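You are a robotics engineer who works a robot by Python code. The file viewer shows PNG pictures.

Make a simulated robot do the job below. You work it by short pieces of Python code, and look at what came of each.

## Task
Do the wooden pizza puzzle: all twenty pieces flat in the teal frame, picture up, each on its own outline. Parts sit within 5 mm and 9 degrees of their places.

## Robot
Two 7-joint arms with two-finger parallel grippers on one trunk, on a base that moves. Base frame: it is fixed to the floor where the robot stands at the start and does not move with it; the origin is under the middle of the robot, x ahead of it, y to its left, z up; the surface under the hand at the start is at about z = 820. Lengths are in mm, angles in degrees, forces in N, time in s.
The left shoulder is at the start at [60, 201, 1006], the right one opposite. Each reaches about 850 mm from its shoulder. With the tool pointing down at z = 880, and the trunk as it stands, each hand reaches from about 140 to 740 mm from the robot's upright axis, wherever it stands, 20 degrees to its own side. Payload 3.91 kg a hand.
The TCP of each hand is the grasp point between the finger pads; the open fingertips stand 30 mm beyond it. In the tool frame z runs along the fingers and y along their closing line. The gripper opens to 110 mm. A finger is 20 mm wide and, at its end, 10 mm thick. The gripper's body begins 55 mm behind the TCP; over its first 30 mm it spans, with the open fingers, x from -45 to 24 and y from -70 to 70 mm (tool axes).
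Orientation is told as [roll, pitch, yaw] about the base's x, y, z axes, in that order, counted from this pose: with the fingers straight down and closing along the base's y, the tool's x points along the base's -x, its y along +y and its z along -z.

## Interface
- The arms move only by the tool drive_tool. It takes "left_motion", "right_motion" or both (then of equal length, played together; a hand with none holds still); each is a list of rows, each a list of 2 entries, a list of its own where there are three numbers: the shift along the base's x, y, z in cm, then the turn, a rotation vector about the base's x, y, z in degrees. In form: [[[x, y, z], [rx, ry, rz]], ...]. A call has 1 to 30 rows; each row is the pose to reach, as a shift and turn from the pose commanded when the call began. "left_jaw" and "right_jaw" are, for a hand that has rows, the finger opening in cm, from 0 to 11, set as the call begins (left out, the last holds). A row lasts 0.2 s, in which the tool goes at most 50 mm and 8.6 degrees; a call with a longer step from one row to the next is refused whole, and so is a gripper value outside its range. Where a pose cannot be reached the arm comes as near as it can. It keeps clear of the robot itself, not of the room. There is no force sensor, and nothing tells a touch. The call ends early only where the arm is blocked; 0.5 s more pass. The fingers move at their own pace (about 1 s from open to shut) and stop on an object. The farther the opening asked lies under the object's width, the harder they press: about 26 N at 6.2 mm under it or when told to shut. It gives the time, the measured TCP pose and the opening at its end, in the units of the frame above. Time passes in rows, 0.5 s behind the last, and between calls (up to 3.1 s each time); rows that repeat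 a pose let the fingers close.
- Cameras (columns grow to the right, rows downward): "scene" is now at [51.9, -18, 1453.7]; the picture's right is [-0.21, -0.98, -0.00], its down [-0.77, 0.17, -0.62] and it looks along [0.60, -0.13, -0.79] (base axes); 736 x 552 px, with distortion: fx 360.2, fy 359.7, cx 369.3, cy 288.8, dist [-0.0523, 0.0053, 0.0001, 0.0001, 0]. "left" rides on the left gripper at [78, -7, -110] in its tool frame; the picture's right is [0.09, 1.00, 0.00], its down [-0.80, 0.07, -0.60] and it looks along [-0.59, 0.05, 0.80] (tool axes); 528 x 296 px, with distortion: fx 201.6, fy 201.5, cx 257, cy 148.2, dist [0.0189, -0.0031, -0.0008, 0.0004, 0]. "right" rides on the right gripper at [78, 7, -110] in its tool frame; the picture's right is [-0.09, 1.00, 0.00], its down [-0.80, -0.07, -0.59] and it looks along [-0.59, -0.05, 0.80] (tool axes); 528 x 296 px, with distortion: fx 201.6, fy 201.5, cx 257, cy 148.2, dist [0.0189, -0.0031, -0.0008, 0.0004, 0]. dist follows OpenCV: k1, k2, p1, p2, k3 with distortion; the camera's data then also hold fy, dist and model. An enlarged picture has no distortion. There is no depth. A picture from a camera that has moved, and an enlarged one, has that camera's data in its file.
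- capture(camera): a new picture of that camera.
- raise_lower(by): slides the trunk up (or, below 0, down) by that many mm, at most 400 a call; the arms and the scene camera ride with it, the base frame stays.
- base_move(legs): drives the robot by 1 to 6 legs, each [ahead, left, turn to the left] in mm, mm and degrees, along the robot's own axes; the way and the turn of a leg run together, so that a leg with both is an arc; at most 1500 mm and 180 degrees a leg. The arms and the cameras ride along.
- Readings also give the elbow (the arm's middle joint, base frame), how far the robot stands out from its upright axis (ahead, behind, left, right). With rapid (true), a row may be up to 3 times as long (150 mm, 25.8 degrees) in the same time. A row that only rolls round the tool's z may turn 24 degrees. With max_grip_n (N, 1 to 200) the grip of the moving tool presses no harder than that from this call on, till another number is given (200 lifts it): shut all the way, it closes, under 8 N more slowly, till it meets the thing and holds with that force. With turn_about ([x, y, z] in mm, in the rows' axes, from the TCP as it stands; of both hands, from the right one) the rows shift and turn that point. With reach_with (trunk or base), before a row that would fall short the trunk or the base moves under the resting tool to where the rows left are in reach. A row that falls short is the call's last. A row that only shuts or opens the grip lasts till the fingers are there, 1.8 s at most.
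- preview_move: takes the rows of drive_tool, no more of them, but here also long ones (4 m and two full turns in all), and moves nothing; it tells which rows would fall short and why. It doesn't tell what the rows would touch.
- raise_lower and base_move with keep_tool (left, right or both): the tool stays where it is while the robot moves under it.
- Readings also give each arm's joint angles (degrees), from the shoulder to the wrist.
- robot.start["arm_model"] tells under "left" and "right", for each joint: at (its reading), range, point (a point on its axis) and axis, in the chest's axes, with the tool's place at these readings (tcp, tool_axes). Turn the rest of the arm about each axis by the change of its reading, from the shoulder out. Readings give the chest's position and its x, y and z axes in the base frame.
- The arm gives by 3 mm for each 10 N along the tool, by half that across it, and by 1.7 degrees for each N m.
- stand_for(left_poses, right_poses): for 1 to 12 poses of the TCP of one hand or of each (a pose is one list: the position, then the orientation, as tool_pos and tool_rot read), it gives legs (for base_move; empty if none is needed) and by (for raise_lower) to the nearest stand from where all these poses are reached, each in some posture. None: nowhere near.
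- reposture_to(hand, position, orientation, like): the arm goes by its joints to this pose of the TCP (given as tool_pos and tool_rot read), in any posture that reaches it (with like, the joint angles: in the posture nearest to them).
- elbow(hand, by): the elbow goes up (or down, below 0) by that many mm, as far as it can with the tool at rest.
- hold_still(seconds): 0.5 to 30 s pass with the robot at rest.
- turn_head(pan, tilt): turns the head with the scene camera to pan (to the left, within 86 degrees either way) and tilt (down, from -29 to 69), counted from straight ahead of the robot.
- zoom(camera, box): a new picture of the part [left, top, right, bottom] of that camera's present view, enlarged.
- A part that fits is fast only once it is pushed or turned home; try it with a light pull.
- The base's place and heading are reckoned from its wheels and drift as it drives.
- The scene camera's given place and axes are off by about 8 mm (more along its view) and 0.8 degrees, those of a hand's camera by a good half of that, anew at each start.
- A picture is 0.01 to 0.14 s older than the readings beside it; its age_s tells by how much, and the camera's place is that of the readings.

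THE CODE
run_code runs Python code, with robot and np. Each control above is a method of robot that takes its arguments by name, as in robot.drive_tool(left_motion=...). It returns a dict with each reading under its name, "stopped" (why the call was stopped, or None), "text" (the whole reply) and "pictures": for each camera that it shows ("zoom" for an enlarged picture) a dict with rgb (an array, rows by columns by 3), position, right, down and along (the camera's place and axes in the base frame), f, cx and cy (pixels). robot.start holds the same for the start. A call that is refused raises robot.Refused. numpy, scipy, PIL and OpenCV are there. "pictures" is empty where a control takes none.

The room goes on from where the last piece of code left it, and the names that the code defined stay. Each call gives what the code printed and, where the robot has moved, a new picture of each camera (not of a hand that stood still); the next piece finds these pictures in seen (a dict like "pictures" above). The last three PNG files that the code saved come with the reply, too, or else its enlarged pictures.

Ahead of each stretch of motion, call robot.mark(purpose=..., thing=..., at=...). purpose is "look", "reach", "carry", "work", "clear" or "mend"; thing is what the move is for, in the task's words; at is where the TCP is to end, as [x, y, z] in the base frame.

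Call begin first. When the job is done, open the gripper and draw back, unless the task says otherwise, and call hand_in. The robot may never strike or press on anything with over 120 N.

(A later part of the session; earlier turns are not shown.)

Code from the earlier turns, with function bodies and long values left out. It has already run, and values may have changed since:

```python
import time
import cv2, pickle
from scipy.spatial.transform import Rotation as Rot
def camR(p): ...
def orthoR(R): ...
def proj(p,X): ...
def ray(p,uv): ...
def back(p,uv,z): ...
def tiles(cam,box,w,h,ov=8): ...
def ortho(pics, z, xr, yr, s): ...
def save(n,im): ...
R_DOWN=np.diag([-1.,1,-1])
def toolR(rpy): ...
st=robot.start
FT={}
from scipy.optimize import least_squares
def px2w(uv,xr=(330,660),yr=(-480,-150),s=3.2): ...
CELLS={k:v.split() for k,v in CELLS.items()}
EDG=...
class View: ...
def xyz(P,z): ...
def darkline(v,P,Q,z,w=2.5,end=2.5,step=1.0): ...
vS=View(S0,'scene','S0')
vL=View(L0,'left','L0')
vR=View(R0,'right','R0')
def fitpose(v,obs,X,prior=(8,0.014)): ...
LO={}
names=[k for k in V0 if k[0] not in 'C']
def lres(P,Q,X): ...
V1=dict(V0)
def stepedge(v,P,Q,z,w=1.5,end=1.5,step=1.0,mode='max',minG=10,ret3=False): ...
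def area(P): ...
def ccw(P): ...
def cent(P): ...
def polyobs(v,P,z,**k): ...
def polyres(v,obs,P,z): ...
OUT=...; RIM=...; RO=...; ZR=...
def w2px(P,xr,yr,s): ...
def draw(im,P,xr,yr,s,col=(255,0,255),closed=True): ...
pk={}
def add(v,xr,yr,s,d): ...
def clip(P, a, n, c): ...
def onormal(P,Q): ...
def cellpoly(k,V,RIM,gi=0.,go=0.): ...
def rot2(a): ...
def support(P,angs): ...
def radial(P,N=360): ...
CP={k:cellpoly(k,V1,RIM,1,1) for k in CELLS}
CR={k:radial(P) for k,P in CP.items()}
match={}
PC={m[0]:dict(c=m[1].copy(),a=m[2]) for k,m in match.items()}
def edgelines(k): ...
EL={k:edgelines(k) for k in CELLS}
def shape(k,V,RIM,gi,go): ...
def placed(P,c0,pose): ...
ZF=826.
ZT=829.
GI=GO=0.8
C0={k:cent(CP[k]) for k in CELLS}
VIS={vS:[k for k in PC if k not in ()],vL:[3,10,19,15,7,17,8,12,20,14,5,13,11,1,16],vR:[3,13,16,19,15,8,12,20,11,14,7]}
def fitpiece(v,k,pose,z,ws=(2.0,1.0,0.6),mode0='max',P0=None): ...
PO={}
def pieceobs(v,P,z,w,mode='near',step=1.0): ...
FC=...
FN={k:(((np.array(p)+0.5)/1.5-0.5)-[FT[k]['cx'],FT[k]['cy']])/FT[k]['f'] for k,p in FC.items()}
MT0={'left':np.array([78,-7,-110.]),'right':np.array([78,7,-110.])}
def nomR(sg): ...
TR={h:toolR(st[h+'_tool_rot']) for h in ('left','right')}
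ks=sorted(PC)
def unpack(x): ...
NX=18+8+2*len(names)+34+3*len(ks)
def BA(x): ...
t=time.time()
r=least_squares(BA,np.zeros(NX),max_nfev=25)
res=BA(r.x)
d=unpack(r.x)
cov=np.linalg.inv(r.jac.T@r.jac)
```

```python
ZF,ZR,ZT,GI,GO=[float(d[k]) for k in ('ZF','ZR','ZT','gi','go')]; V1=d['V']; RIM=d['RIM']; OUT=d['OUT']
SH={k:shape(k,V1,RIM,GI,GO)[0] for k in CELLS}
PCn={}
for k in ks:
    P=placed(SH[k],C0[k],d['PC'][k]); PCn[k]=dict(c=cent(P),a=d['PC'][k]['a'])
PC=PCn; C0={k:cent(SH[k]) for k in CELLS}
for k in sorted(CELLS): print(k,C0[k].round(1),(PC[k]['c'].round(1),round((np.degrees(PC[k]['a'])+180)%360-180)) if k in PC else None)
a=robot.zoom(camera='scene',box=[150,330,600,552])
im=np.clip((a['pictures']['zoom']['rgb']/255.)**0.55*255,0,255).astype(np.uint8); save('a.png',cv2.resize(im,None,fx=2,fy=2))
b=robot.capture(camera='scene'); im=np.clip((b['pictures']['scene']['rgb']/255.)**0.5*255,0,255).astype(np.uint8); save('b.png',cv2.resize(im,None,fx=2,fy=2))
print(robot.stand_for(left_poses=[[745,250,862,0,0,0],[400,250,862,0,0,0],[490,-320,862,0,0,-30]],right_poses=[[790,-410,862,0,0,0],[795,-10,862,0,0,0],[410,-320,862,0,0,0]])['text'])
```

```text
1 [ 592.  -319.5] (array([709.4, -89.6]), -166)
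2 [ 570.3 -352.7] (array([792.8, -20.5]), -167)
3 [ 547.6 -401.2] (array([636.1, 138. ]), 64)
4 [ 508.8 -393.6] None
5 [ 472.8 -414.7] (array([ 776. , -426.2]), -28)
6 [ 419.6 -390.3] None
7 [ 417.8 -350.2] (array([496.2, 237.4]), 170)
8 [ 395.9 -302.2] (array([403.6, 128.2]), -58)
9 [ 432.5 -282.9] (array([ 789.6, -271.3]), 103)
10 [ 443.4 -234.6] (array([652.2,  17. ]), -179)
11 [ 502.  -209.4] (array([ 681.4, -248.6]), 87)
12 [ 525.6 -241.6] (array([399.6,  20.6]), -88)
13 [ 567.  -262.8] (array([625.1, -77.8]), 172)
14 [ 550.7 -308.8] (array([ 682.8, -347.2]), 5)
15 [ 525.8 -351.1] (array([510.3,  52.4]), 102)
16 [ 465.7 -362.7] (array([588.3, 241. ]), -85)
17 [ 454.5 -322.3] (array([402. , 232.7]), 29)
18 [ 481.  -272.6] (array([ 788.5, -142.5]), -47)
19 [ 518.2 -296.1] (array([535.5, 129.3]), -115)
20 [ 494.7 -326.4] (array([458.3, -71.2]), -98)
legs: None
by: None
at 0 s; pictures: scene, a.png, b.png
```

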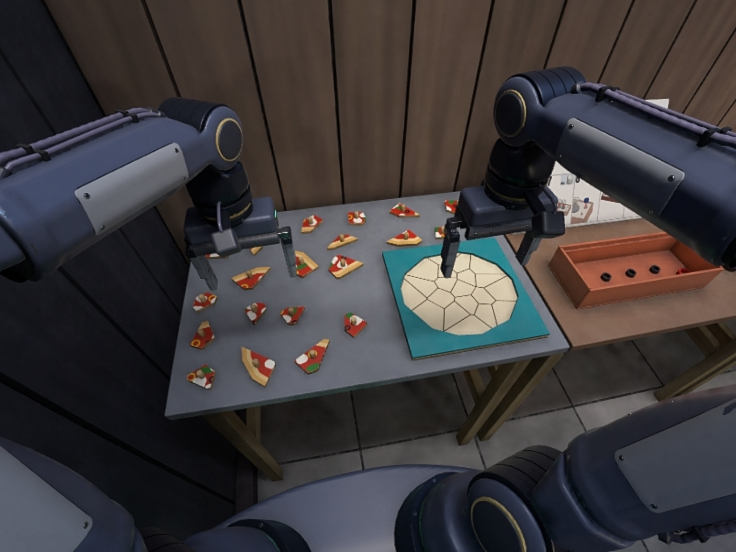

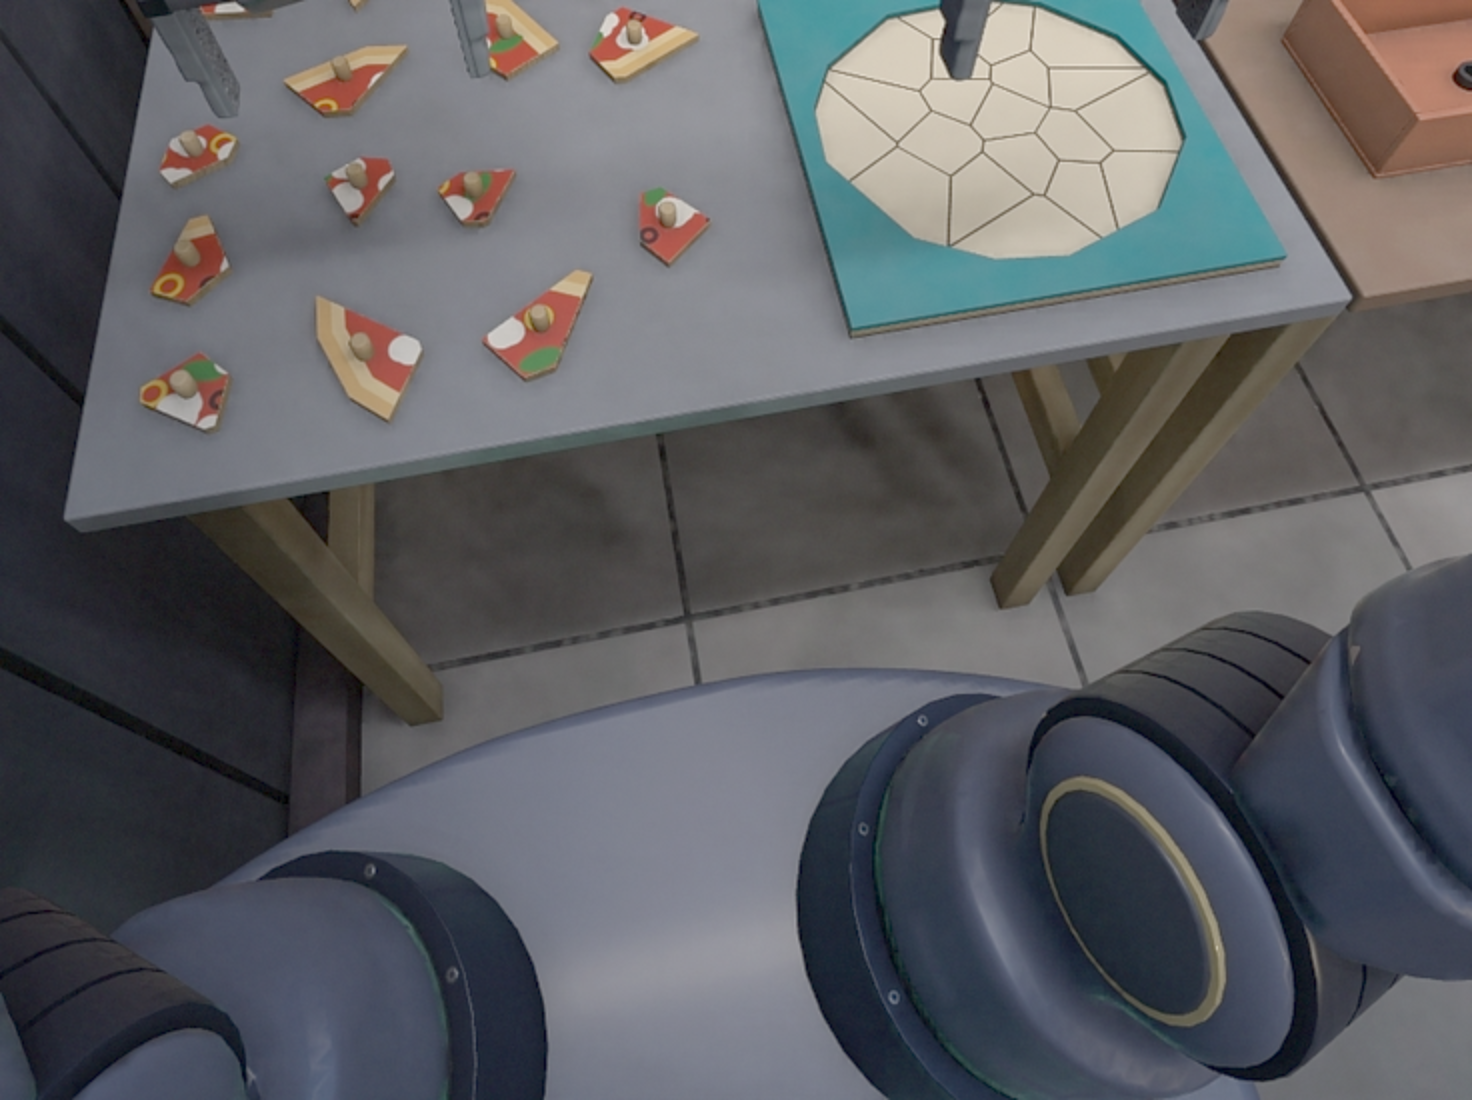

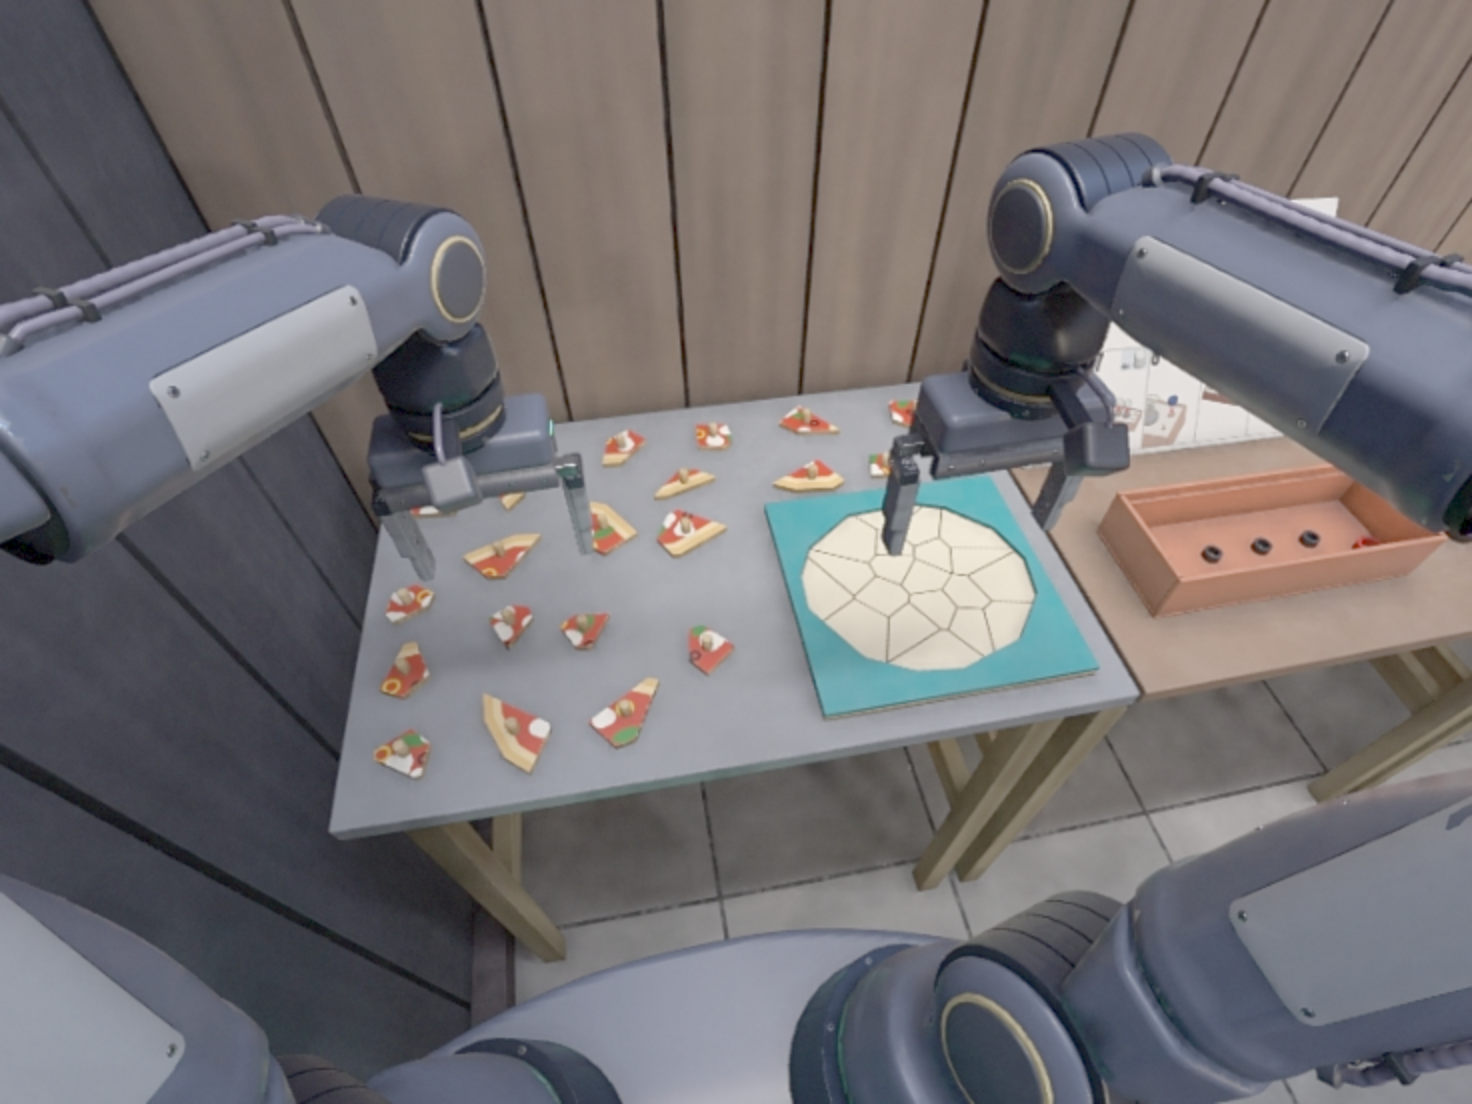

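```python
ps=dict(b['pictures']['scene'],position=vS.t,right=vS.R[0],down=vS.R[1],along=vS.R[2])
def B(u,v,z): return back(ps,np.array([u,v])/2-0.25,z).round(0)
print('table FL',B(331,830,820),'FR',B(1138,695,820),'back',B(570,423,820),B(915,384,820),'left',B(380,535,820))
print('legs',B(565,958,0),B(545,962,0),B(918,890,0),B(938,887,0),'baseboard',B(515,990,0),B(513,940,0),B(472,1000,80),B(472,940,80))
print('chest',[B(u,v,800) for u,v in ((500,1010),(600,962),(700,938),(800,929),(900,932),(950,939))])
print('wall corner',[(B(190,195,z),B(100,15,z+300)) for z in (900,1000,1100)])
for P in ([776,-426],[790,-271],[793,-20]):
    print(P,robot.stand_for(right_poses=[P+[862,0,0,0]])['text'].replace('\n',' '))
for P in ([745,240],[509,-394],[793,-20]):
    print(P,robot.stand_for(left_poses=[P+[862,0,0,0]])['text'].replace('\n',' '))
a=robot.zoom(camera='scene',box=[40,0,300,260]); save('a.png',np.clip((a['pictures']['zoom']['rgb']/255.)**0.5*255,0,255).astype(np.uint8))
a=robot.zoom(camera='left',box=[0,150,130,223]); save('b.png',np.clip((a['pictures']['zoom']['rgb']/255.)**0.5*255,0,255).astype(np.uint8))
a=robot.zoom(camera='right',box=[400,120,528,260]); save('c.png',np.clip((a['pictures']['zoom']['rgb']/255.)**0.5*255,0,255).astype(np.uint8))
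```

```text
table FL [343. 298. 820.] FR [ 310. -488.  820.] back [868.  44. 820.] [ 848. -454.  820.] left [708. 286. 820.]
legs [383. 243.   0.] [383. 280.   0.] [ 357. -436.    0.] [ 353. -476.    0.] baseboard [347. 337.   0.] [434. 337.   0.] [330. 390.  80.] [427. 389.  80.]
chest [array([170., 155., 800.]), array([189.,  73., 800.]), array([190., -12., 800.]), array([179., -96., 800.]), array([ 158., -178.,  800.]), array([ 143., -218.,  800.])]
wall corner [(array([1623.,  704.,  900.]), array([1560.,  665., 1200.])), (array([1340.,  575., 1000.]), array([ 971.,  400., 1300.])), (array([1057.,  445., 1100.]), array([ 383.,  135., 1400.]))]
[776, -426] legs: [[300.0, -75.0, 0.0]] by: -200.0
[790, -271] legs: [[300.0, -75.0, 0.0]] by: -200.0
[793, -20] legs: [[150.0, 0.0, 0.0], [0.0, 0.0, 30.0]] by: 100.0
[745, 240] legs: [[150.0, 0.0, 0.0], [0.0, 0.0, -15.0]] by: 100.0
[509, -394] legs: [[75.0, -300.0, 0.0]] by: 0.0
[793, -20] legs: [[300.0, -75.0, 0.0]] by: -200.0
at 0 s; pictures: scene, a.png, b.png, c.png
```

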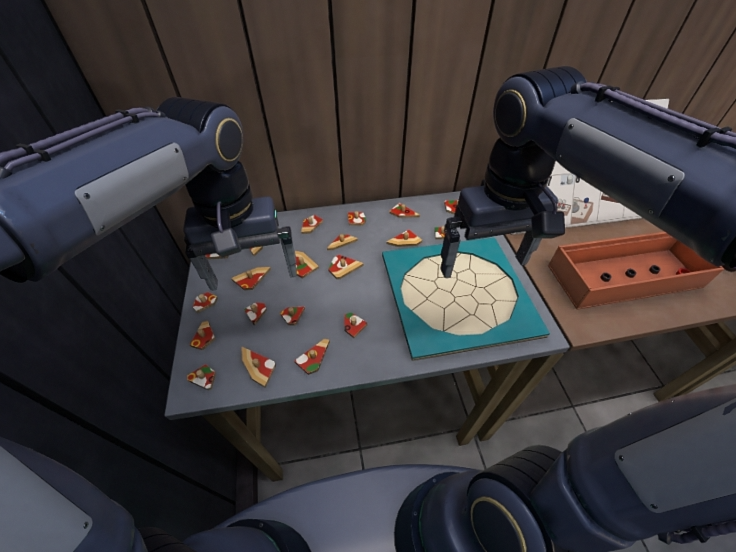

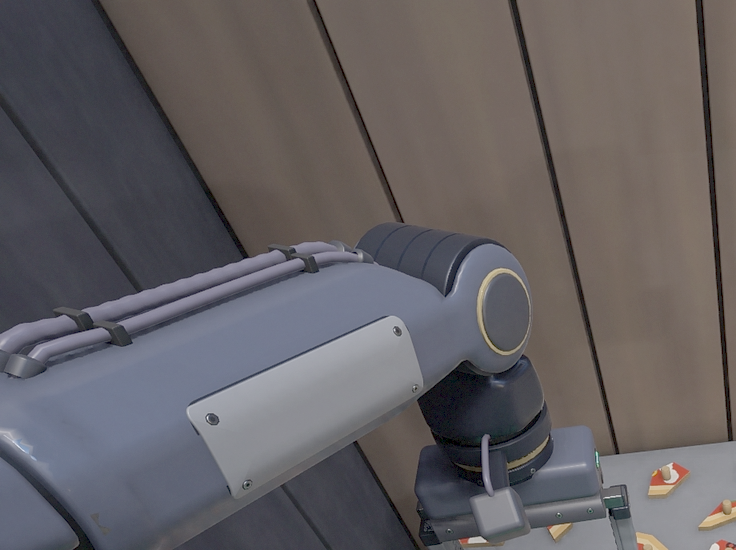

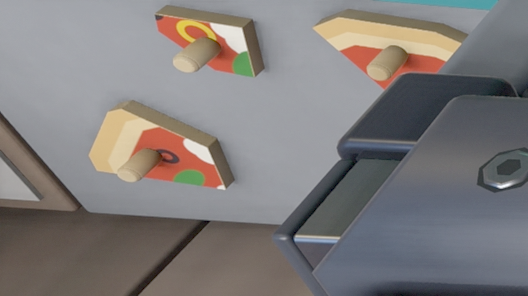

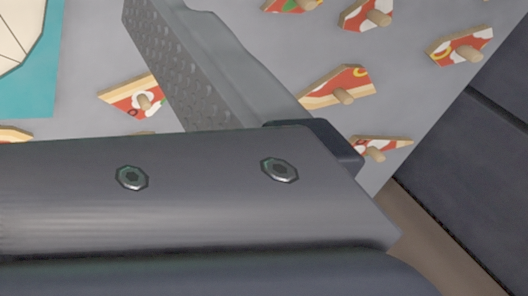

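```python
AM=st['arm_model']
def fk(h,q):
    m=AM[h]; R=np.eye(3); t=np.zeros(3); pts=[];axs=[]
    for i in range(7):
        a=np.array(m['axis'][i]); a=a/np.linalg.norm(a); p=np.array(m['point'][i])
        pts.append(R@p+t); axs.append(R@a)
        Ri=Rot.from_rotvec(a*np.radians(q[i]-m['at'][i])).as_matrix()
        t=R@(p-Ri@p)+t; R=R@Ri
    return R@np.array(m['tcp'])+t, R@orthoR(np.array(m['tool_axes']).T), np.array(pts), np.array(axs)
for h in AM:
    print(h,max(np.linalg.norm(fk(h,AM[h]['at'][:3]+[e]+AM[h]['at'][4:])[2][5]-fk(h,AM[h]['at'])[2][1]) for e in range(2,30)))
pv=robot.preview_move(right_motion=[[[20,0,-20],[0,0,0]],[[33,0,-23],[0,0,0]],[[36,0,-23],[0,0,0]]]); print(pv)
def circ(c,r,z,n=40): a=np.linspace(0,2*np.pi,n); return xyz(c+r*np.stack([np.cos(a),np.sin(a)],1),z)
def overlay(v,k,pose,z,hw=55,s=4,kh=22):
    c=pose['c']; xr=(c[0]-hw,c[0]+hw); yr=(c[1]-hw,c[1]+hw)
    im=v.ortho(z,xr,yr,s); im=np.clip((im/255.)**0.8*255,0,255).astype(np.uint8)
    draw(im,placed(SH[k],C0[k],pose),xr,yr,s,(0,255,255))
    draw(im,v.back(v.norm(xyz(placed(SH[k],C0[k],pose),z-8)),z),xr,yr,s,(255,0,255))
    for zz in (z,z+kh): draw(im,v.back(v.norm(circ(c,6,zz)),z),xr,yr,s,(0,255,0))
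    return im
save('a.png',np.vstack([np.hstack([overlay(v,k,PC[k],ZT) for v,k in row]) for row in ([(vS,12),(vS,3),(vS,1)],[(vR,12),(vL,5),(vR,16)])]))
```

```text
left 649.8951305319058
right 649.9969124860748
{'stopped': None, 'text': 'right hand would fall short: row 3 (row 3: joint 4 at its end (1 is at the shoulder); short by 16.0 mm and 0.0 degrees; no clear posture reaches the last pose from here; it does with the base 100.0 mm ahead and 0.0 to the left; it does with the tool turned by [21.0, -21.0, 0.0] degrees about the base axes; with reach_with the robot looks for a place from which the rows are in reach)', 'right hand would fall short': 'row 3 (row 3: joint 4 at its end (1 is at the shoulder); short by 16.0 mm and 0.0 degrees; no clear posture reaches the last pose from here; it does with the base 100.0 mm ahead and 0.0 to the left; it does with the tool turned by [21.0, -21.0, 0.0] degrees about the base axes; with reach_with the robot looks for a place from which the rows are in reach)', 'pictures': {}}
at 0 s; pictures: scene, a.png
```

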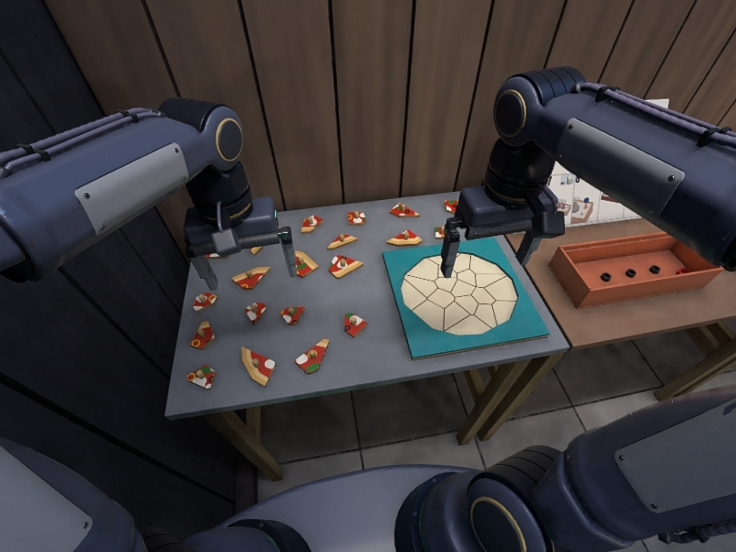

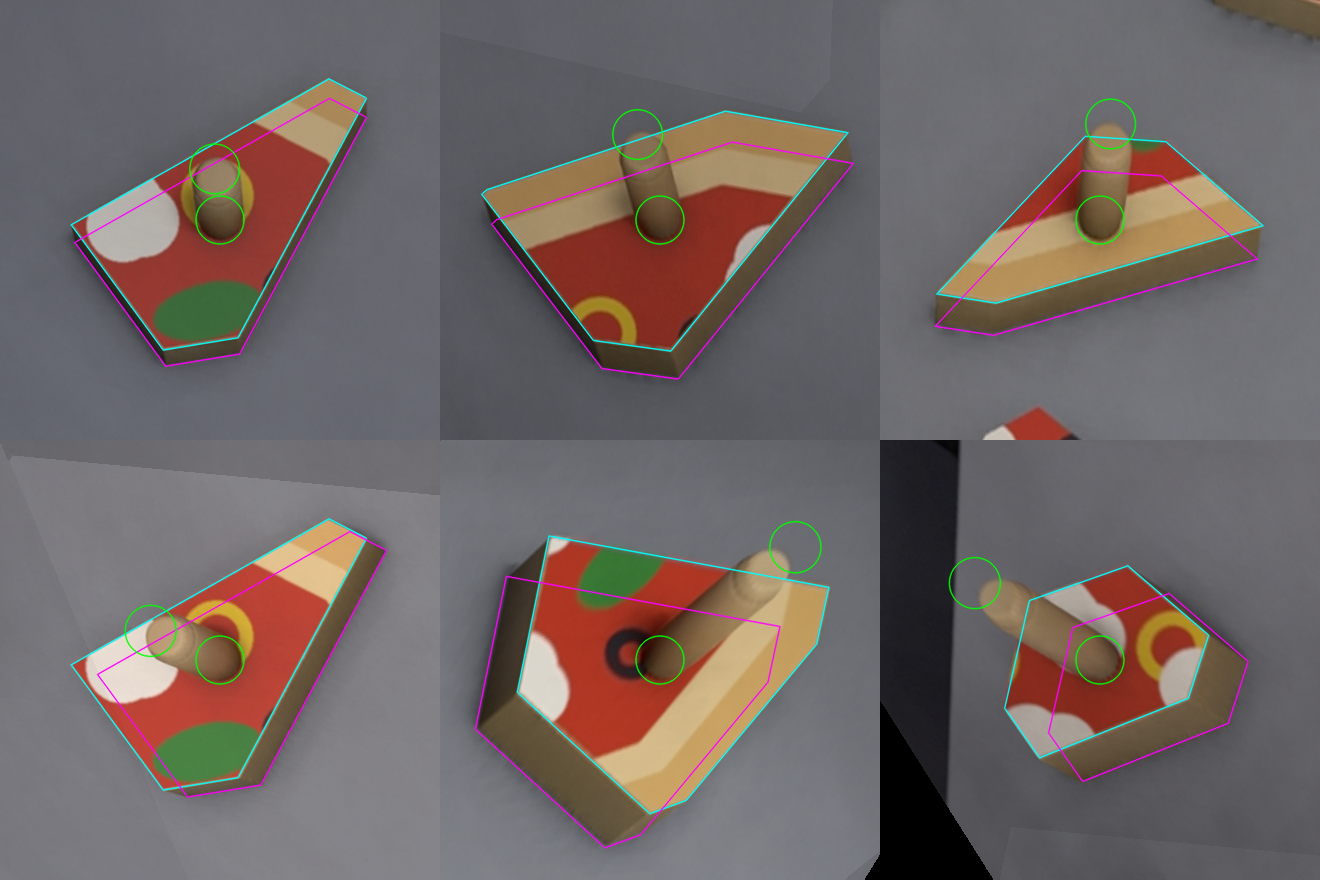

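```python
def ik(h,q0,p,R,chest,n=60):
    q=np.array(q0,float); rg=np.array(AM[h]['range'])
    for it in range(n):
        t,Rt,pts,axs=fk(h,q); e=np.r_[p-chest-t,200*Rot.from_matrix(R@Rt.T).as_rotvec()]
        if np.linalg.norm(e)<0.05: break
        J=np.r_[np.cross(axs,t-pts).T,200*axs.T]; s=min(1,30/np.linalg.norm(e))
        q=np.clip(q+np.degrees(J.T@np.linalg.solve(J@J.T+25*np.eye(6),e*s)),rg[:,0],rg[:,1])
    return q,np.linalg.norm(e),pts[3]+chest
print([(e,round(np.linalg.norm(fk('left',AM['left']['at'][:3]+[e]+AM['left']['at'][4:])[2][5]-fk('left',AM['left']['at'])[2][1]))) for e in (2,20,30,40,50,120,130,140,152)])
ch=np.array([102.4,-86,1005.6])
for h,Ps in (('left',[PC[k]['c'] for k in (3,16,7,17,8,19)]+[(745,240)]+[C0[k] for k in (3,4,6,7,8,16,17,19)]),('right',[PC[k]['c'] for k in (14,5,9,18,10,12,15,20)]+[C0[k] for k in (9,10,11,5,2)])):
    for P in Ps:
        q,e,el=ik(h,AM[h]['at'],np.r_[P,862],R_DOWN,ch,200); print(h,np.round(P),q.round(),round(e,1),el.round())
```

```text
[(2, 650), (20, 640), (30, 628), (40, 611), (50, 589), (120, 326), (130, 276), (140, 224), (152, 159)]
left [636. 138.] [ -6.  42. -10.  85. -17.  54.   9.] 0.0 [ 387.  178. 1250.]
left [588. 241.] [  3.  34. -13.  93. -16.  50.  -4.] 0.0 [ 349.  223. 1266.]
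left [496. 237.] [  1.  22. -17. 112. -19.  42.  -3.] 0.0 [ 288.  226. 1299.]
left [402. 233.] [ -2.  10. -24. 130. -26.  36.  -1.] 0.0 [ 219.  229. 1319.]
left [404. 128.] [-17.  14. -16. 135. -29.  35.  25.] 0.0 [ 241.  206. 1322.]
left [536. 129.] [-11.  30. -12. 109. -20.  44.  15.] 0.0 [ 327.  187. 1292.]
left [745 240] [  6.  59.  -9.  45. -13.  73.  -7.] 0.0 [ 449.  205. 1159.]
left [ 548. -401.] [-53.  97.   1.   8. -13.  91.  54.] 0.0 [ 365. -148. 1060.]
left [ 509. -394.] [-55.  84.   1.  35. -13.  78.  60.] 0.0 [ 355. -130. 1133.]
left [ 420. -390.] [-61.  75.   2.  57. -12.  67.  69.] 0.0 [ 317. -122. 1189.]
left [ 418. -350.] [-60.  68.   2.  69. -13.  61.  69.] 0.0 [ 319.  -95. 1217.]
left [ 396. -302.] [-59.  60.   2.  84. -14.  54.  70.] 0.0 [ 311.  -64. 1250.]
left [ 466. -363.] [-56.  73.   1.  57. -13.  67.  64.] 0.0 [ 340. -105. 1189.]
left [ 454. -322.] [-55.  66.   1.  71. -14.  61.  64.] 0.0 [ 337.  -77. 1220.]
left [ 518. -296.] [-49.  68.  -0.  65. -14.  63.  57.] 0.0 [ 366.  -62. 1207.]
right [ 683. -347.] [  0.  48.  -7.  71. -17.  61.   4.] 0.0 [ 411. -366. 1219.]
right [ 776. -426.] [  9.  68.  -7.  26. -14.  82. -10.] 0.0 [ 471. -375. 1108.]
right [ 790. -271.] [ -4.  72.  -3.  27. -17.  82.   6.] 0.0 [ 482. -301. 1111.]
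right [ 788. -143.] [-14.  84.  -1.  12. -19.  90.  15.] 0.0 [ 487. -223. 1069.]
right [652.  17.] [-30.  69.   3.  53. -21.  70.  42.] 0.0 [ 433. -178. 1174.]
right [400.  21.] [-45.  48.   9. 106. -26.  47.  74.] 0.0 [ 337. -198. 1280.]
right [510.  52.] [-40.  58.   7.  82. -24.  57.  60.] 0.0 [ 381. -175. 1237.]
right [458. -71.] [-33.  41.   5. 110. -27.  45.  59.] 0.0 [ 345. -260. 1288.]
right [ 433. -283.] [-11.  19.  -6. 129. -30.  38.  30.] 0.0 [ 267. -378. 1314.]
right [ 443. -235.] [-17.  24.  -3. 126. -30.  39.  39.] 0.0 [ 291. -357. 1310.]
right [ 502. -209.] [-17.  32.  -2. 114. -27.  43.  36.] 0.0 [ 330. -336. 1295.]
right [ 473. -415.] [  5.  19. -15. 117. -22.  41.  -3.] 0.0 [ 270. -405. 1304.]
right [ 570. -353.] [ -1.  32.  -9. 100. -21.  48.   7.] 0.0 [ 341. -382. 1276.]
at 0 s; pictures: none, as the robot has not moved
```

```python
robot.mark(purpose='reach',thing='pizza pieces and teal frame',at=[463,-342,1093])
r=robot.base_move(legs=[[100,-85,0]]); print(r['text']); last=r
```

```text
time: 1.6
left_tool_pos: [540.4, -7.0, 1065.9]
left_tool_rot: [0.1, 0.2, 0.0]
left_grip_width: 109.9
left_joint angles: [-31.6, 23.3, -4.5, 86.0, -16.2, 80.6, 31.3]
left_elbow: [276.0, 155.7, 1321.7]
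right_tool_pos: [464.8, -346.9, 1092.2]
right_tool_rot: [0.1, 0.2, 0.0]
right_grip_width: 110.2
right_joint angles: [-11.8, -0.6, -3.0, 98.6, -19.9, 85.5, 11.0]
right_elbow: [159.3, -404.8, 1324.8]
trunk travel left (down, up): [-450.0, 140.0]
robot x, y, heading: [98.3, -87.5, 0.0]
stands out: [490.0, 287.0, 312.0, 385.0]
chest position: [102.7, -88.4, 1006.0]
chest axes: [[1.0, -0.0007, -0.0017], [0.0007, 1.0, 0.0006], [0.0017, -0.0006, 1.0]]
head pan, tilt: [-12.2, 51.8]
at 2 s; pictures: scene, right, left
```

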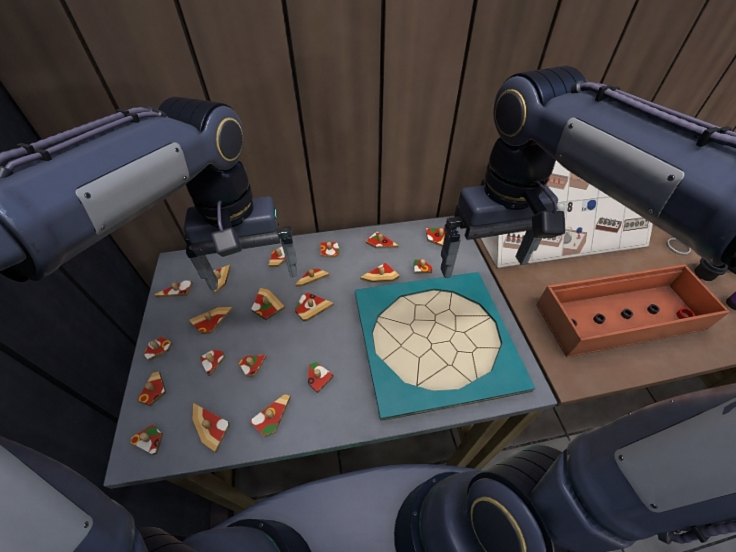

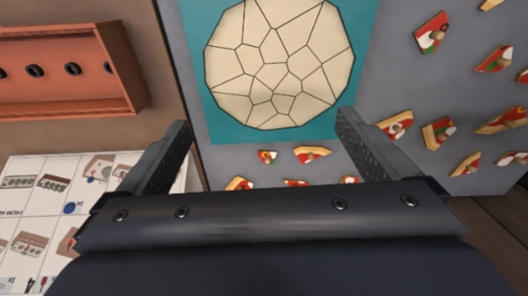

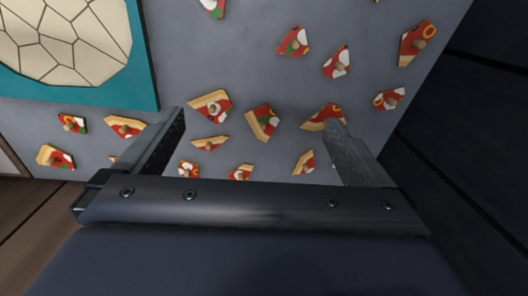

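```python
def T4(R,t): T=np.eye(4); T[:3,:3]=R; T[:3,3]=t; return T
def camT(v,nom=False): return T4(v.R0.T,v.t0) if nom else T4(v.R.T,v.t)
def setT(v,T): v.R=T[:3,:3].T.copy(); v.t=T[:3,3].copy()
inv=np.linalg.inv
def show(T): return (T[:3,3].round(2).tolist(),np.degrees(Rot.from_matrix(T[:3,:3]).as_rotvec()).round(2).tolist())
CORR={v.cam:inv(camT(v,True))@camT(v) for v in (vS,vL,vR)}     # true = nominal @ CORR
MNOM={v.cam:inv(T4(TR[v.cam],v.t0-TR[v.cam]@MT0[v.cam]))@camT(v,True) for v in (vL,vR)}
MOUNT={h:MNOM[h]@CORR[h] for h in MNOM}
PLACED={}
TH=8.
def prism(P,z0,z1,m=0.):
    N=np.array([onormal(P[i],P[(i+1)%len(P)]) for i in range(len(P))]); C=(N*P).sum(1)+m
    return np.r_[np.c_[N,np.zeros(len(N))],[[0,0,1],[0,0,-1]]],np.r_[C,z1,-z0]
def box(T,lo,hi):
    R=T[:3,:3]; o=R.T@T[:3,3]; return np.r_[R.T,-R.T],np.r_[np.array(hi)+o,-(np.array(lo)+o)]
def hits(c,X,ob):
    N,C=ob; a=C-N@c; b=(X-c)@N.T
    with np.errstate(divide='ignore',invalid='ignore'): t=a/b
    lo=np.where(b<0,t,0).max(1); hi=np.where(b>0,t,1).min(1)
    return np.maximum(lo,0)<np.minimum(hi,1-1e-4)
def knob(c,z,m=1.0): return prism(circ(c,6,0,9)[:-1,:2],z,z+18+m,m)
def handobs(T,gap):
    g=gap/2; o=[]
    for s in (-1,1):
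        ys=sorted([s*(g-1.5),s*(g+12)]); o.append(box(T,[-11.5,ys[0],0],[11.5,ys[1],31]))
        ys=sorted([s*(g-1.5),s*(g+18)]); o.append(box(T,[-13,ys[0],-60],[13,ys[1],14]))
    o.append(box(T,[-60,-85,-100],[27,85,-53])); return o
def worldobs(skip=None):
    o=[]
    for k,p in PC.items():
        if k!=skip: o+=[knob(p['c'],ZT)]
    for k,p in PLACED.items():
        if k!=skip: o+=[knob(p['c'],ZF+TH),prism(placed(SH[k],C0[k],p),ZF-1,ZF+TH-0.05,0.0)]
    return o
def visible(v,X,obs):
    ok=np.ones(len(X),bool)
    for ob in obs:
        if ok.any(): ok[ok]&=~hits(v.t,X[ok],ob)
    return ok
def vis_filter(v,o,z,obs,nn=None,m=0.):
    if not len(o): return o
    X=v.back(o,z); ok=visible(v,X,obs)
    if m:
        for s in (-m,m): ok&=visible(v,X+np.r_[nn*s,0],obs)
    return o[ok]
def inview(v,P,z):
    X=xyz(P,z); d=(X-v.t)@v.R[2]
    if (d<20).any(): return False
    n=v.norm(X)
    for p in v.pics:
        uv=n*p['f']+[p['cx'],p['cy']]; H,W=p['rgb'].shape[:2]
        if uv[:,0].max()>0 and uv[:,0].min()<W and uv[:,1].max()>0 and uv[:,1].min()<H: return True
    return False
def features(v,w,extra=(),skip=None,step=1.5,maxd=900):
    obs=worldobs(skip)+list(extra); F=[]
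    for e in EDG:
        P,Q=V1[e[0]],V1[e[1]]
        if not inview(v,np.array([P,Q]),ZF): continue
        o=vis_filter(v,darkline(v,P,Q,ZF,w=w+1.2,step=step),ZF,obs,onormal(P,Q),1.5)
        if len(o)>2: F.append(('line',P,Q,ZF,o,0.1))
    for poly,nm in ((RIM,'rim'),(OUT,'out')):
        for i in range(len(poly)):
            P,Q=poly[i],poly[(i+1)%len(poly)]
            if not inview(v,np.array([P,Q]),ZR) or w>1.6: continue
            o=vis_filter(v,stepedge(v,P,Q,ZR,w=w,mode='near',step=step*2),ZR,obs,onormal(P,Q),1.0)
            if len(o)>2: F.append((nm,P,Q,ZR,o,0.3))
    for D,z in ((PC,ZT),(PLACED,ZF+TH)):
        for k,p in D.items():
            P=placed(SH[k],C0[k],p)
            if k==skip or not inview(v,P,z) or np.linalg.norm(np.r_[p['c'],z]-v.t)>maxd: continue
            for i,o in enumerate(pieceobs(v,P,z,w,'near' if w<1.1 else 'max',step)):
                A,B_=P[i],P[(i+1)%len(P)]; o=vis_filter(v,o,z,obs,onormal(A,B_),1.0)
                if len(o)>2: F.append((k,A,B_,z,o,0.25))
    return F
def fitcam(v,F,Tprior,sp=3.,sr=0.3,c=0.15):
    A=np.concatenate([np.repeat(f[1][None],len(f[4]),0) for f in F]); Nn=np.concatenate([np.repeat(onormal(f[1],f[2])[None],len(f[4]),0) for f in F])
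    Z=np.concatenate([np.full(len(f[4]),f[3]) for f in F]); O=np.concatenate([f[4] for f in F]); S=np.concatenate([np.full(len(f[4]),f[5]) for f in F])
    T0=camT(v)
    def rr(x):
        setT(v,T4(Rot.from_rotvec(x[3:]/200).as_matrix()@T0[:3,:3],T0[:3,3]+x[:3]))
        return ((v.back(O,Z)[:,:2]-A)*Nn).sum(1)
    def f(x):
        e=rr(x); o=np.sign(e)*c*np.sqrt(np.log1p((e/c)**2))/S*0.5
        return np.r_[o,(v.t-Tprior[:3,3])/sp,np.degrees(Rot.from_matrix(v.R.T@Tprior[:3,:3].T).as_rotvec())/sr]
    r=least_squares(f,np.zeros(6)); e=rr(r.x); v.cov=inv(r.jac.T@r.jac); return e
def localize(v,T0,extra=lambda:(),ws=(3,1.5,0.7),skip=None,sp=3.,sr=0.3,maxd=900,step=1.5):
    setT(v,T0)
    for w in ws:
        v.F=features(v,w,extra(),skip,step,maxd); e=fitcam(v,v.F,T0,sp,sr,max(0.15,w/4))
    v.e=e; return len(e),round(float(np.median(np.abs(e))),3)
S1=tiles('scene',[120,215,545,470],122,92); L1=tiles('left',[0,0,445,185],88,49,5); R1=tiles('right',[175,0,528,195],88,49,5)
vS1=View(S1,'scene','S1'); vL1=View(L1,'left','L1'); vR1=View(R1,'right','R1')
for v in (vS1,vL1,vR1):
    T0=camT(v,True)@CORR[v.cam]
    ex=(lambda:()) if v.cam=='scene' else (lambda:handobs(camT(v)@inv(MOUNT[v.cam]),110))
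    print(v.name,localize(v,T0,ex,ws=(5,3,1.5,.7)),(v.t-T0[:3,3]).round(2),np.degrees(Rot.from_matrix(v.R.T@T0[:3,:3].T).as_rotvec()).round(2))
save('s1.png',vS1.ortho(ZT,(680,860),(60,300),4))
save('s2.png',vL1.ortho(ZT,(680,860),(60,300),4))
save('s3.png',vR1.ortho(ZT,(680,860),(60,300),4))
```

```text
S1 (3184, 0.062) [-1.03  0.57 -0.38] [ 0.01 -0.02  0.03]
L1 (1793, 0.063) [-1.28 -0.26  1.37] [-0.01 -0.01 -0.06]
R1 (2124, 0.069) [-3.88  1.36  0.3 ] [ 0.01 -0.09  0.06]
at 2 s; pictures: s1.png, s2.png, s3.png
```

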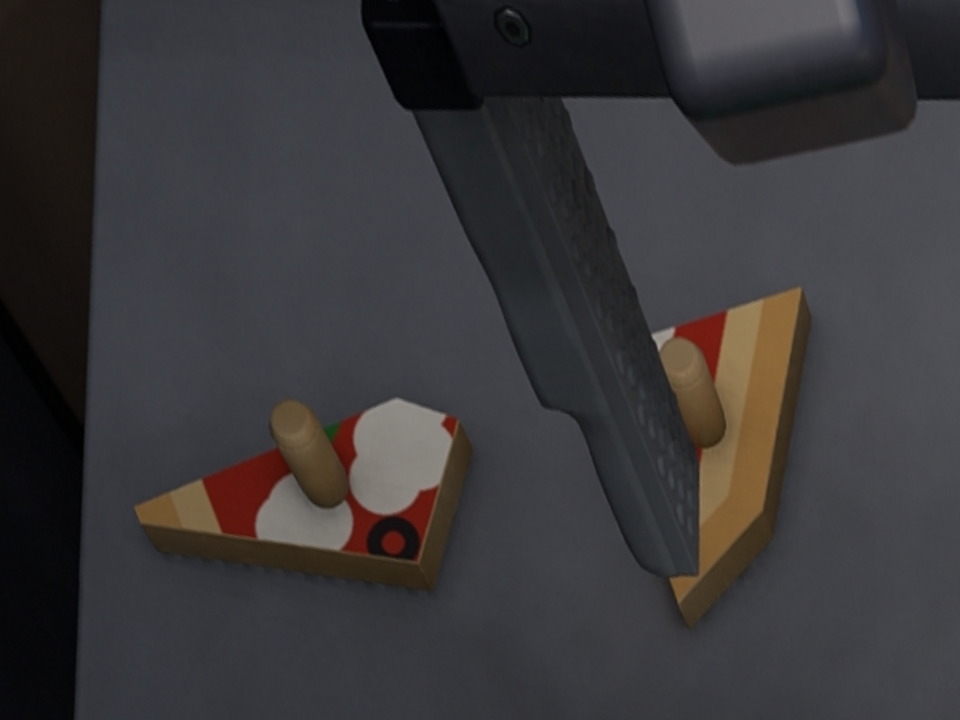

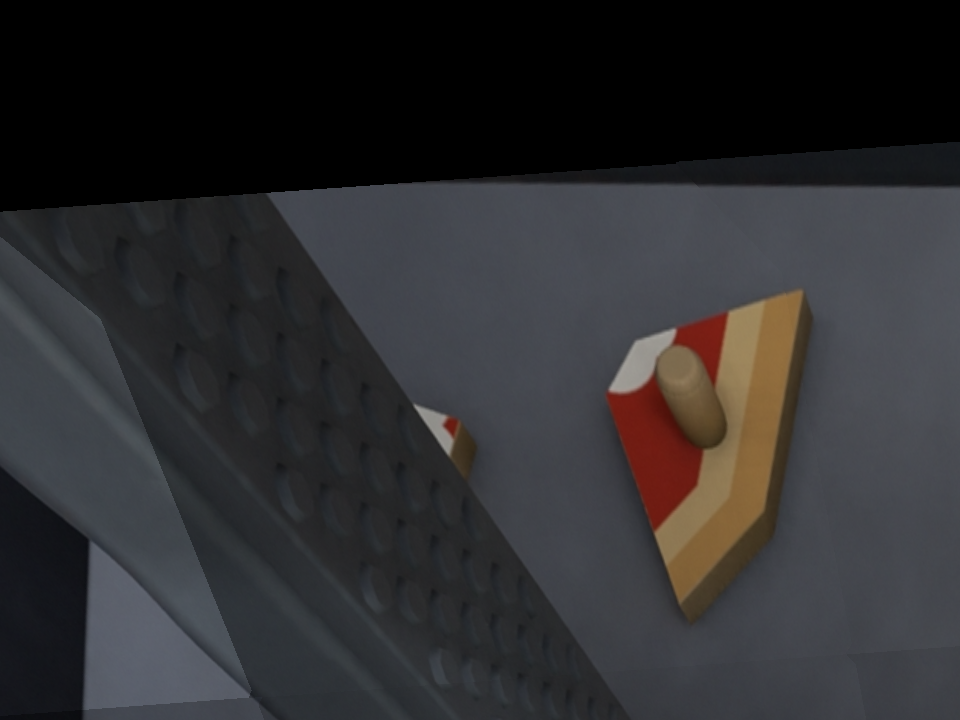

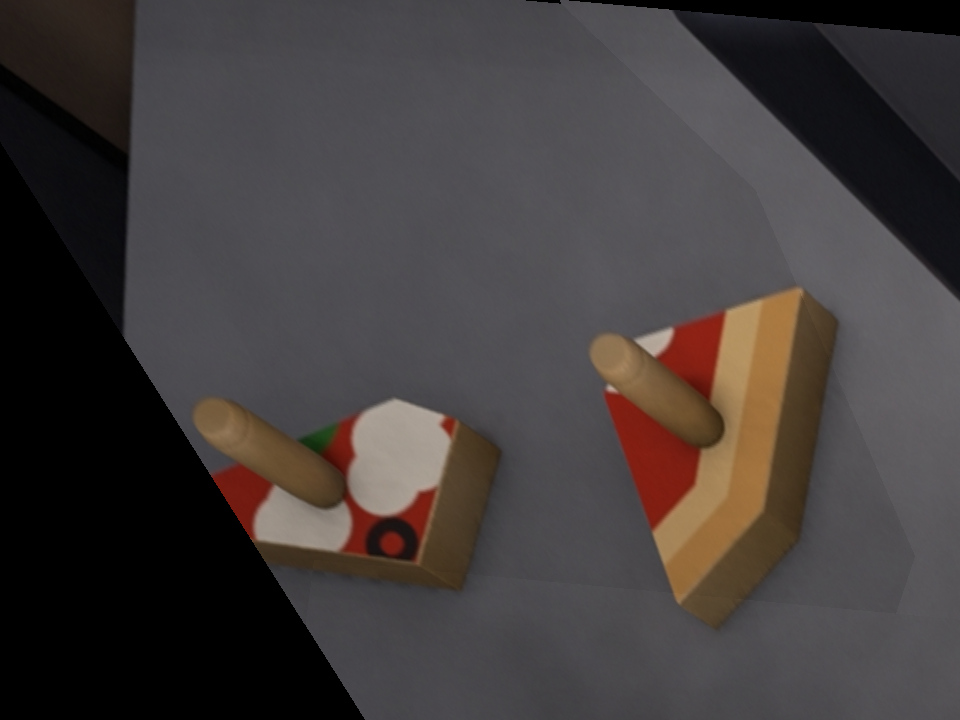

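```python
for k,v,px in ((4,vS1,[(135,507),(397,398),(460,419),(420,562),(140,524)]),(6,vL1,[(634,340),(803,289),(766,510),(679,600),(607,392)])):
    P=ccw(px2w(px,(680,860),(60,300),4)); rp=radial(P); rc=radial(SH[k])
    e=np.array([np.sqrt(np.mean((np.roll(rc,s)-rp)**2)) for s in range(360)])
    PC[k],_,q=fitpiece(v,k,dict(c=cent(P),a=np.radians(e.argmin())),ZT); print(k,e.min().round(2),PC[k]['c'].round(1),np.degrees(PC[k]['a']).round(1),q)
def Rz(d): return Rot.from_euler('z',d,degrees=True).as_matrix()
def Ry(d): return Rot.from_euler('y',d,degrees=True).as_matrix()
def wrap(d): return (d+180)%360-180
def yawof(R): return np.degrees(np.arctan2(-R[0,1],R[1,1]))
def tiltof(R): return np.degrees(np.arccos(np.clip(-R[2,2],-1,1)))
EST={v.cam:camT(v)@inv(MOUNT[v.cam]) for v in (vL1,vR1)}
for h in EST: print(h,EST[h][:3,3].round(1),Rot.from_matrix(EST[h][:3,:3]@R_DOWN).as_euler('xyz',degrees=True).round(2))
def grasp_pose(k,yaw,tilt=0.):
    R=Rz(yaw)@Ry(-tilt)@R_DOWN; s,c=np.sin(np.radians(tilt)),np.cos(np.radians(tilt))
    return T4(R,np.r_[PC[k]['c'],ZT+2.5+10*s+6*c]-R@[0,0,24])
def arch(T0,T1,zc,up=22.,down=20.,dyaw=None,vmax=46.,wmax=8.3,v0=7.,v1=4.,nmin=0,rh=70.):
    p0,p1=T0[:3,3],T1[:3,3]; D=np.linalg.norm((p1-p0)[:2]); dv=(p1-p0)[:2]/max(D,1e-6)
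    za=p0[2]+up; zb=p1[2]+down; a=np.linspace(0,np.pi/2,200)
    if up<=0:   # start high: sweep down
        pts=[np.c_[D*np.sin(a),zb+(p0[2]-zb)*np.cos(a)]]; i0=0
    else:
        r=min(rh,D/2); zc=max(zc,za,zb)
        pts=[np.c_[np.zeros(50),np.linspace(p0[2],za,50)],np.c_[r*(1-np.cos(a)),za+(zc-za)*np.sin(a)],np.c_[np.linspace(r,D-r,200),np.full(200,zc)],np.c_[D-r+r*np.sin(a),zb+(zc-zb)*np.cos(a)]]; i0=49
    pts.append(np.c_[np.full(50,D),np.linspace(zb,p1[2],50)]); Q=np.concatenate(pts); i1=len(Q)-50
    s=np.r_[0,np.cumsum(np.linalg.norm(np.diff(Q,axis=0),axis=1))]
    u=np.clip((s-s[i0])/(s[i1]-s[i0]),0,1); u=0.75*u+0.25*u*u*(3-2*u)
    if dyaw is None: dyaw=wrap(yawof(T1[:3,:3])-yawof(T0[:3,:3]))
    rv=Rot.from_matrix(Rz(-dyaw)@T1[:3,:3]@T0[:3,:3].T).as_rotvec(); ang=np.linalg.norm(np.degrees(rv)+[0,0,dyaw])
    ds=np.diff(s); sm=(s[1:]+s[:-1])/2
    vv=np.minimum(vmax,np.minimum(np.sqrt(v0**2+2*12*sm),np.sqrt(v1**2+2*8*(s[-1]-sm))))
    t=np.r_[0,np.cumsum(np.maximum(ds/vv,np.diff(u)*ang/wmax))]+np.arange(len(s))*1e-9
    n=max(int(np.ceil(t[-1])),nmin); tt=np.linspace(0,t[-1],n+1)[1:]; out=[]
    for q in tt:
        hh,zz,uu=np.interp(q,t,Q[:,0]),np.interp(q,t,Q[:,1]),np.interp(q,t,u)
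        out.append(T4(Rz(uu*dyaw)@Rot.from_rotvec(uu*rv).as_matrix()@T0[:3,:3],np.r_[p0[:2]+dv*hh,zz]))
    return out
def line(T0,T1,fr):
    rv=Rot.from_matrix(T1[:3,:3]@T0[:3,:3].T).as_rotvec()
    return [T4(Rot.from_rotvec(u*rv).as_matrix()@T0[:3,:3],T0[:3,3]+u*(T1[:3,3]-T0[:3,3])) for u in fr]
def ease(n): u=np.linspace(0,1,n+1)[1:]; return u*u*(3-2*u)
def rows(h,Ts):
    T0=EST[h]; return [[((T[:3,3]-T0[:3,3])/10).round(4).tolist(),np.degrees(Rot.from_matrix(T[:3,:3]@T0[:3,:3].T).as_rotvec()).round(4).tolist()] for T in Ts]
def preview(**paths): return robot.preview_move(**{h+'_motion':rows(h,T) for h,T in paths.items()})['text']
LOG=[]
def drive(paths,jaw={},**kw):
    global last
    a={h+'_motion':rows(h,T) for h,T in paths.items()}; a.update({h+'_jaw':j for h,j in jaw.items()})
    last=r=robot.drive_tool(**a,**kw)
    for h,T in paths.items():
        EST[h]=T[-1].copy()
        print(h,'t',r['time'],'stop',r['stopped'],'read-est',(np.array(r[h+'_tool_pos'])-EST[h][:3,3]).round(1),'rot',r[h+'_tool_rot'],'w',r[h+'_grip_width'],'q',r[h+'_joint angles'],'el',r[h+'_elbow'],'chest z',r['chest position'][2])
    odd=[l for l in r['text'].split('\n') if l.split(':')[0] not in robot.start]
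    if odd: print(odd)
    return r
G=grasp_pose(14,0.); Gh=G.copy(); Gh[2,3]+=24
pr=arch(EST['right'],Gh,0,up=0,down=10)
TL=T4(Rz(20)@R_DOWN,[560,215,1020.])
pl=line(EST['left'],TL,ease(len(pr)))
print(len(pr),np.array([T[:3,3] for T in pr]).round()); print(preview(right=pr,left=pl))
```

```text
4 0.25 [738.2 218.2] 184.8 0.12497941655262634
6 0.35 [752.9 123.6] 31.6 0.06119191410298863
left [ 538.8   -5.9 1064.3] [ 0.06  0.22 -0.01]
right [ 462.1 -345.9 1092.4] [ 0.03  0.18 -0.02]
12 [[ 474. -346. 1092.]
 [ 496. -346. 1090.]
 [ 527. -346. 1084.]
 [ 566. -347. 1069.]
 [ 603. -347. 1047.]
 [ 634. -347. 1018.]
 [ 658. -347.  985.]
 [ 673. -347.  953.]
 [ 680. -347.  926.]
 [ 682. -347.  906.]
 [ 683. -347.  892.]
 [ 683. -347.  884.]]
every row is in reach
at 2 s; pictures: scene
```

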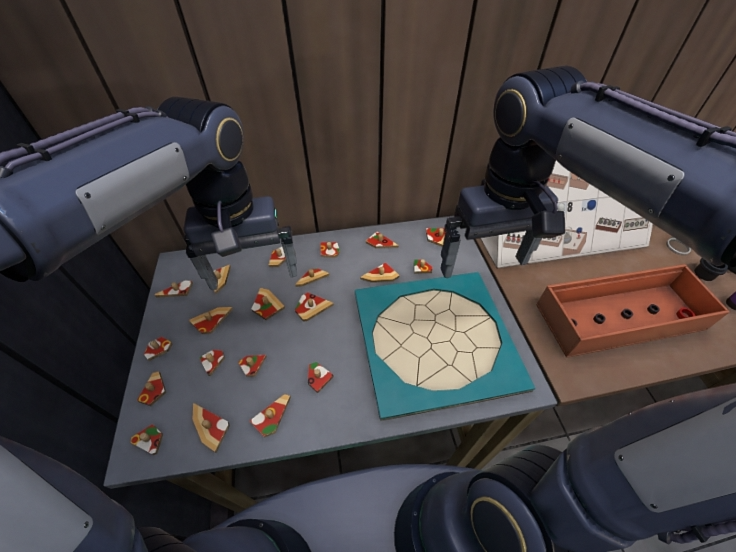

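```python
TL=T4(R_DOWN,[600,225,1020.]); pl=line(EST['left'],TL,ease(len(pr)))
robot.mark(purpose='reach',thing='pizza piece 14',at=Gh[:3,3].round().tolist())
r=drive(dict(right=pr,left=pl),dict(right=2.4,left=2.4))
def look(h,name=''):
    # a coarse set plus fine tiles round the fingertips
    pics=tiles(h,[0,0,528,195],176,99,6)+tiles(h,[135,20,385,190],88,49,5)
    return View(pics,h,name)
t=time.time(); v=look('right'); print(time.time()-t,len(v.pics))
T0=EST['right']@MOUNT['right']
print(localize(v,T0,lambda:handobs(camT(v)@inv(MOUNT['right']),24),maxd=330),time.time()-t)
def tooldiff(v,h): 
    T=camT(v)@inv(MOUNT[h]); return (T[:3,3]-EST[h][:3,3]).round(2),np.degrees(Rot.from_matrix(T[:3,:3]@EST[h][:3,:3].T).as_rotvec()).round(2)
print(tooldiff(v,'right'),np.sqrt(np.diag(v.cov)).round(2))
save('a.png',overlay(v,14,PC[14],ZT,hw=70,s=7,kh=18))
```

```text
right t 5.0 stop None read-est [ 1.3 -1.7  2.3] rot [0.1, 0.1, 0.0] w 23.7 q [-0.6, 45.5, -6.0, 70.5, -17.4, 64.0, 4.1] el [404.4, -368.7, 1230.5] chest z 1007.0
left t 5.0 stop None read-est [-0.6  0.1  1.6] rot [-0.3, 0.0, -0.2] w 23.6 q [-4.9, 23.2, -12.6, 79.1, -15.2, 76.2, -3.4] el [292.9, 210.0, 1302.8] chest z 1007.0
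["left joints allow a turn about the tool's z of: [180.0, -230.0]", "right joints allow a turn about the tool's z of: [210.0, -190.0]"]
17.22820210456848 24
(340, 0.04) 18.916672468185425
(array([-1.81,  0.35,  1.98]), array([ 0.08,  0.  , -0.03])) [0.39 0.23 0.35 0.21 0.53 0.1 ]
at 5 s; pictures: scene, right, left, a.png
```

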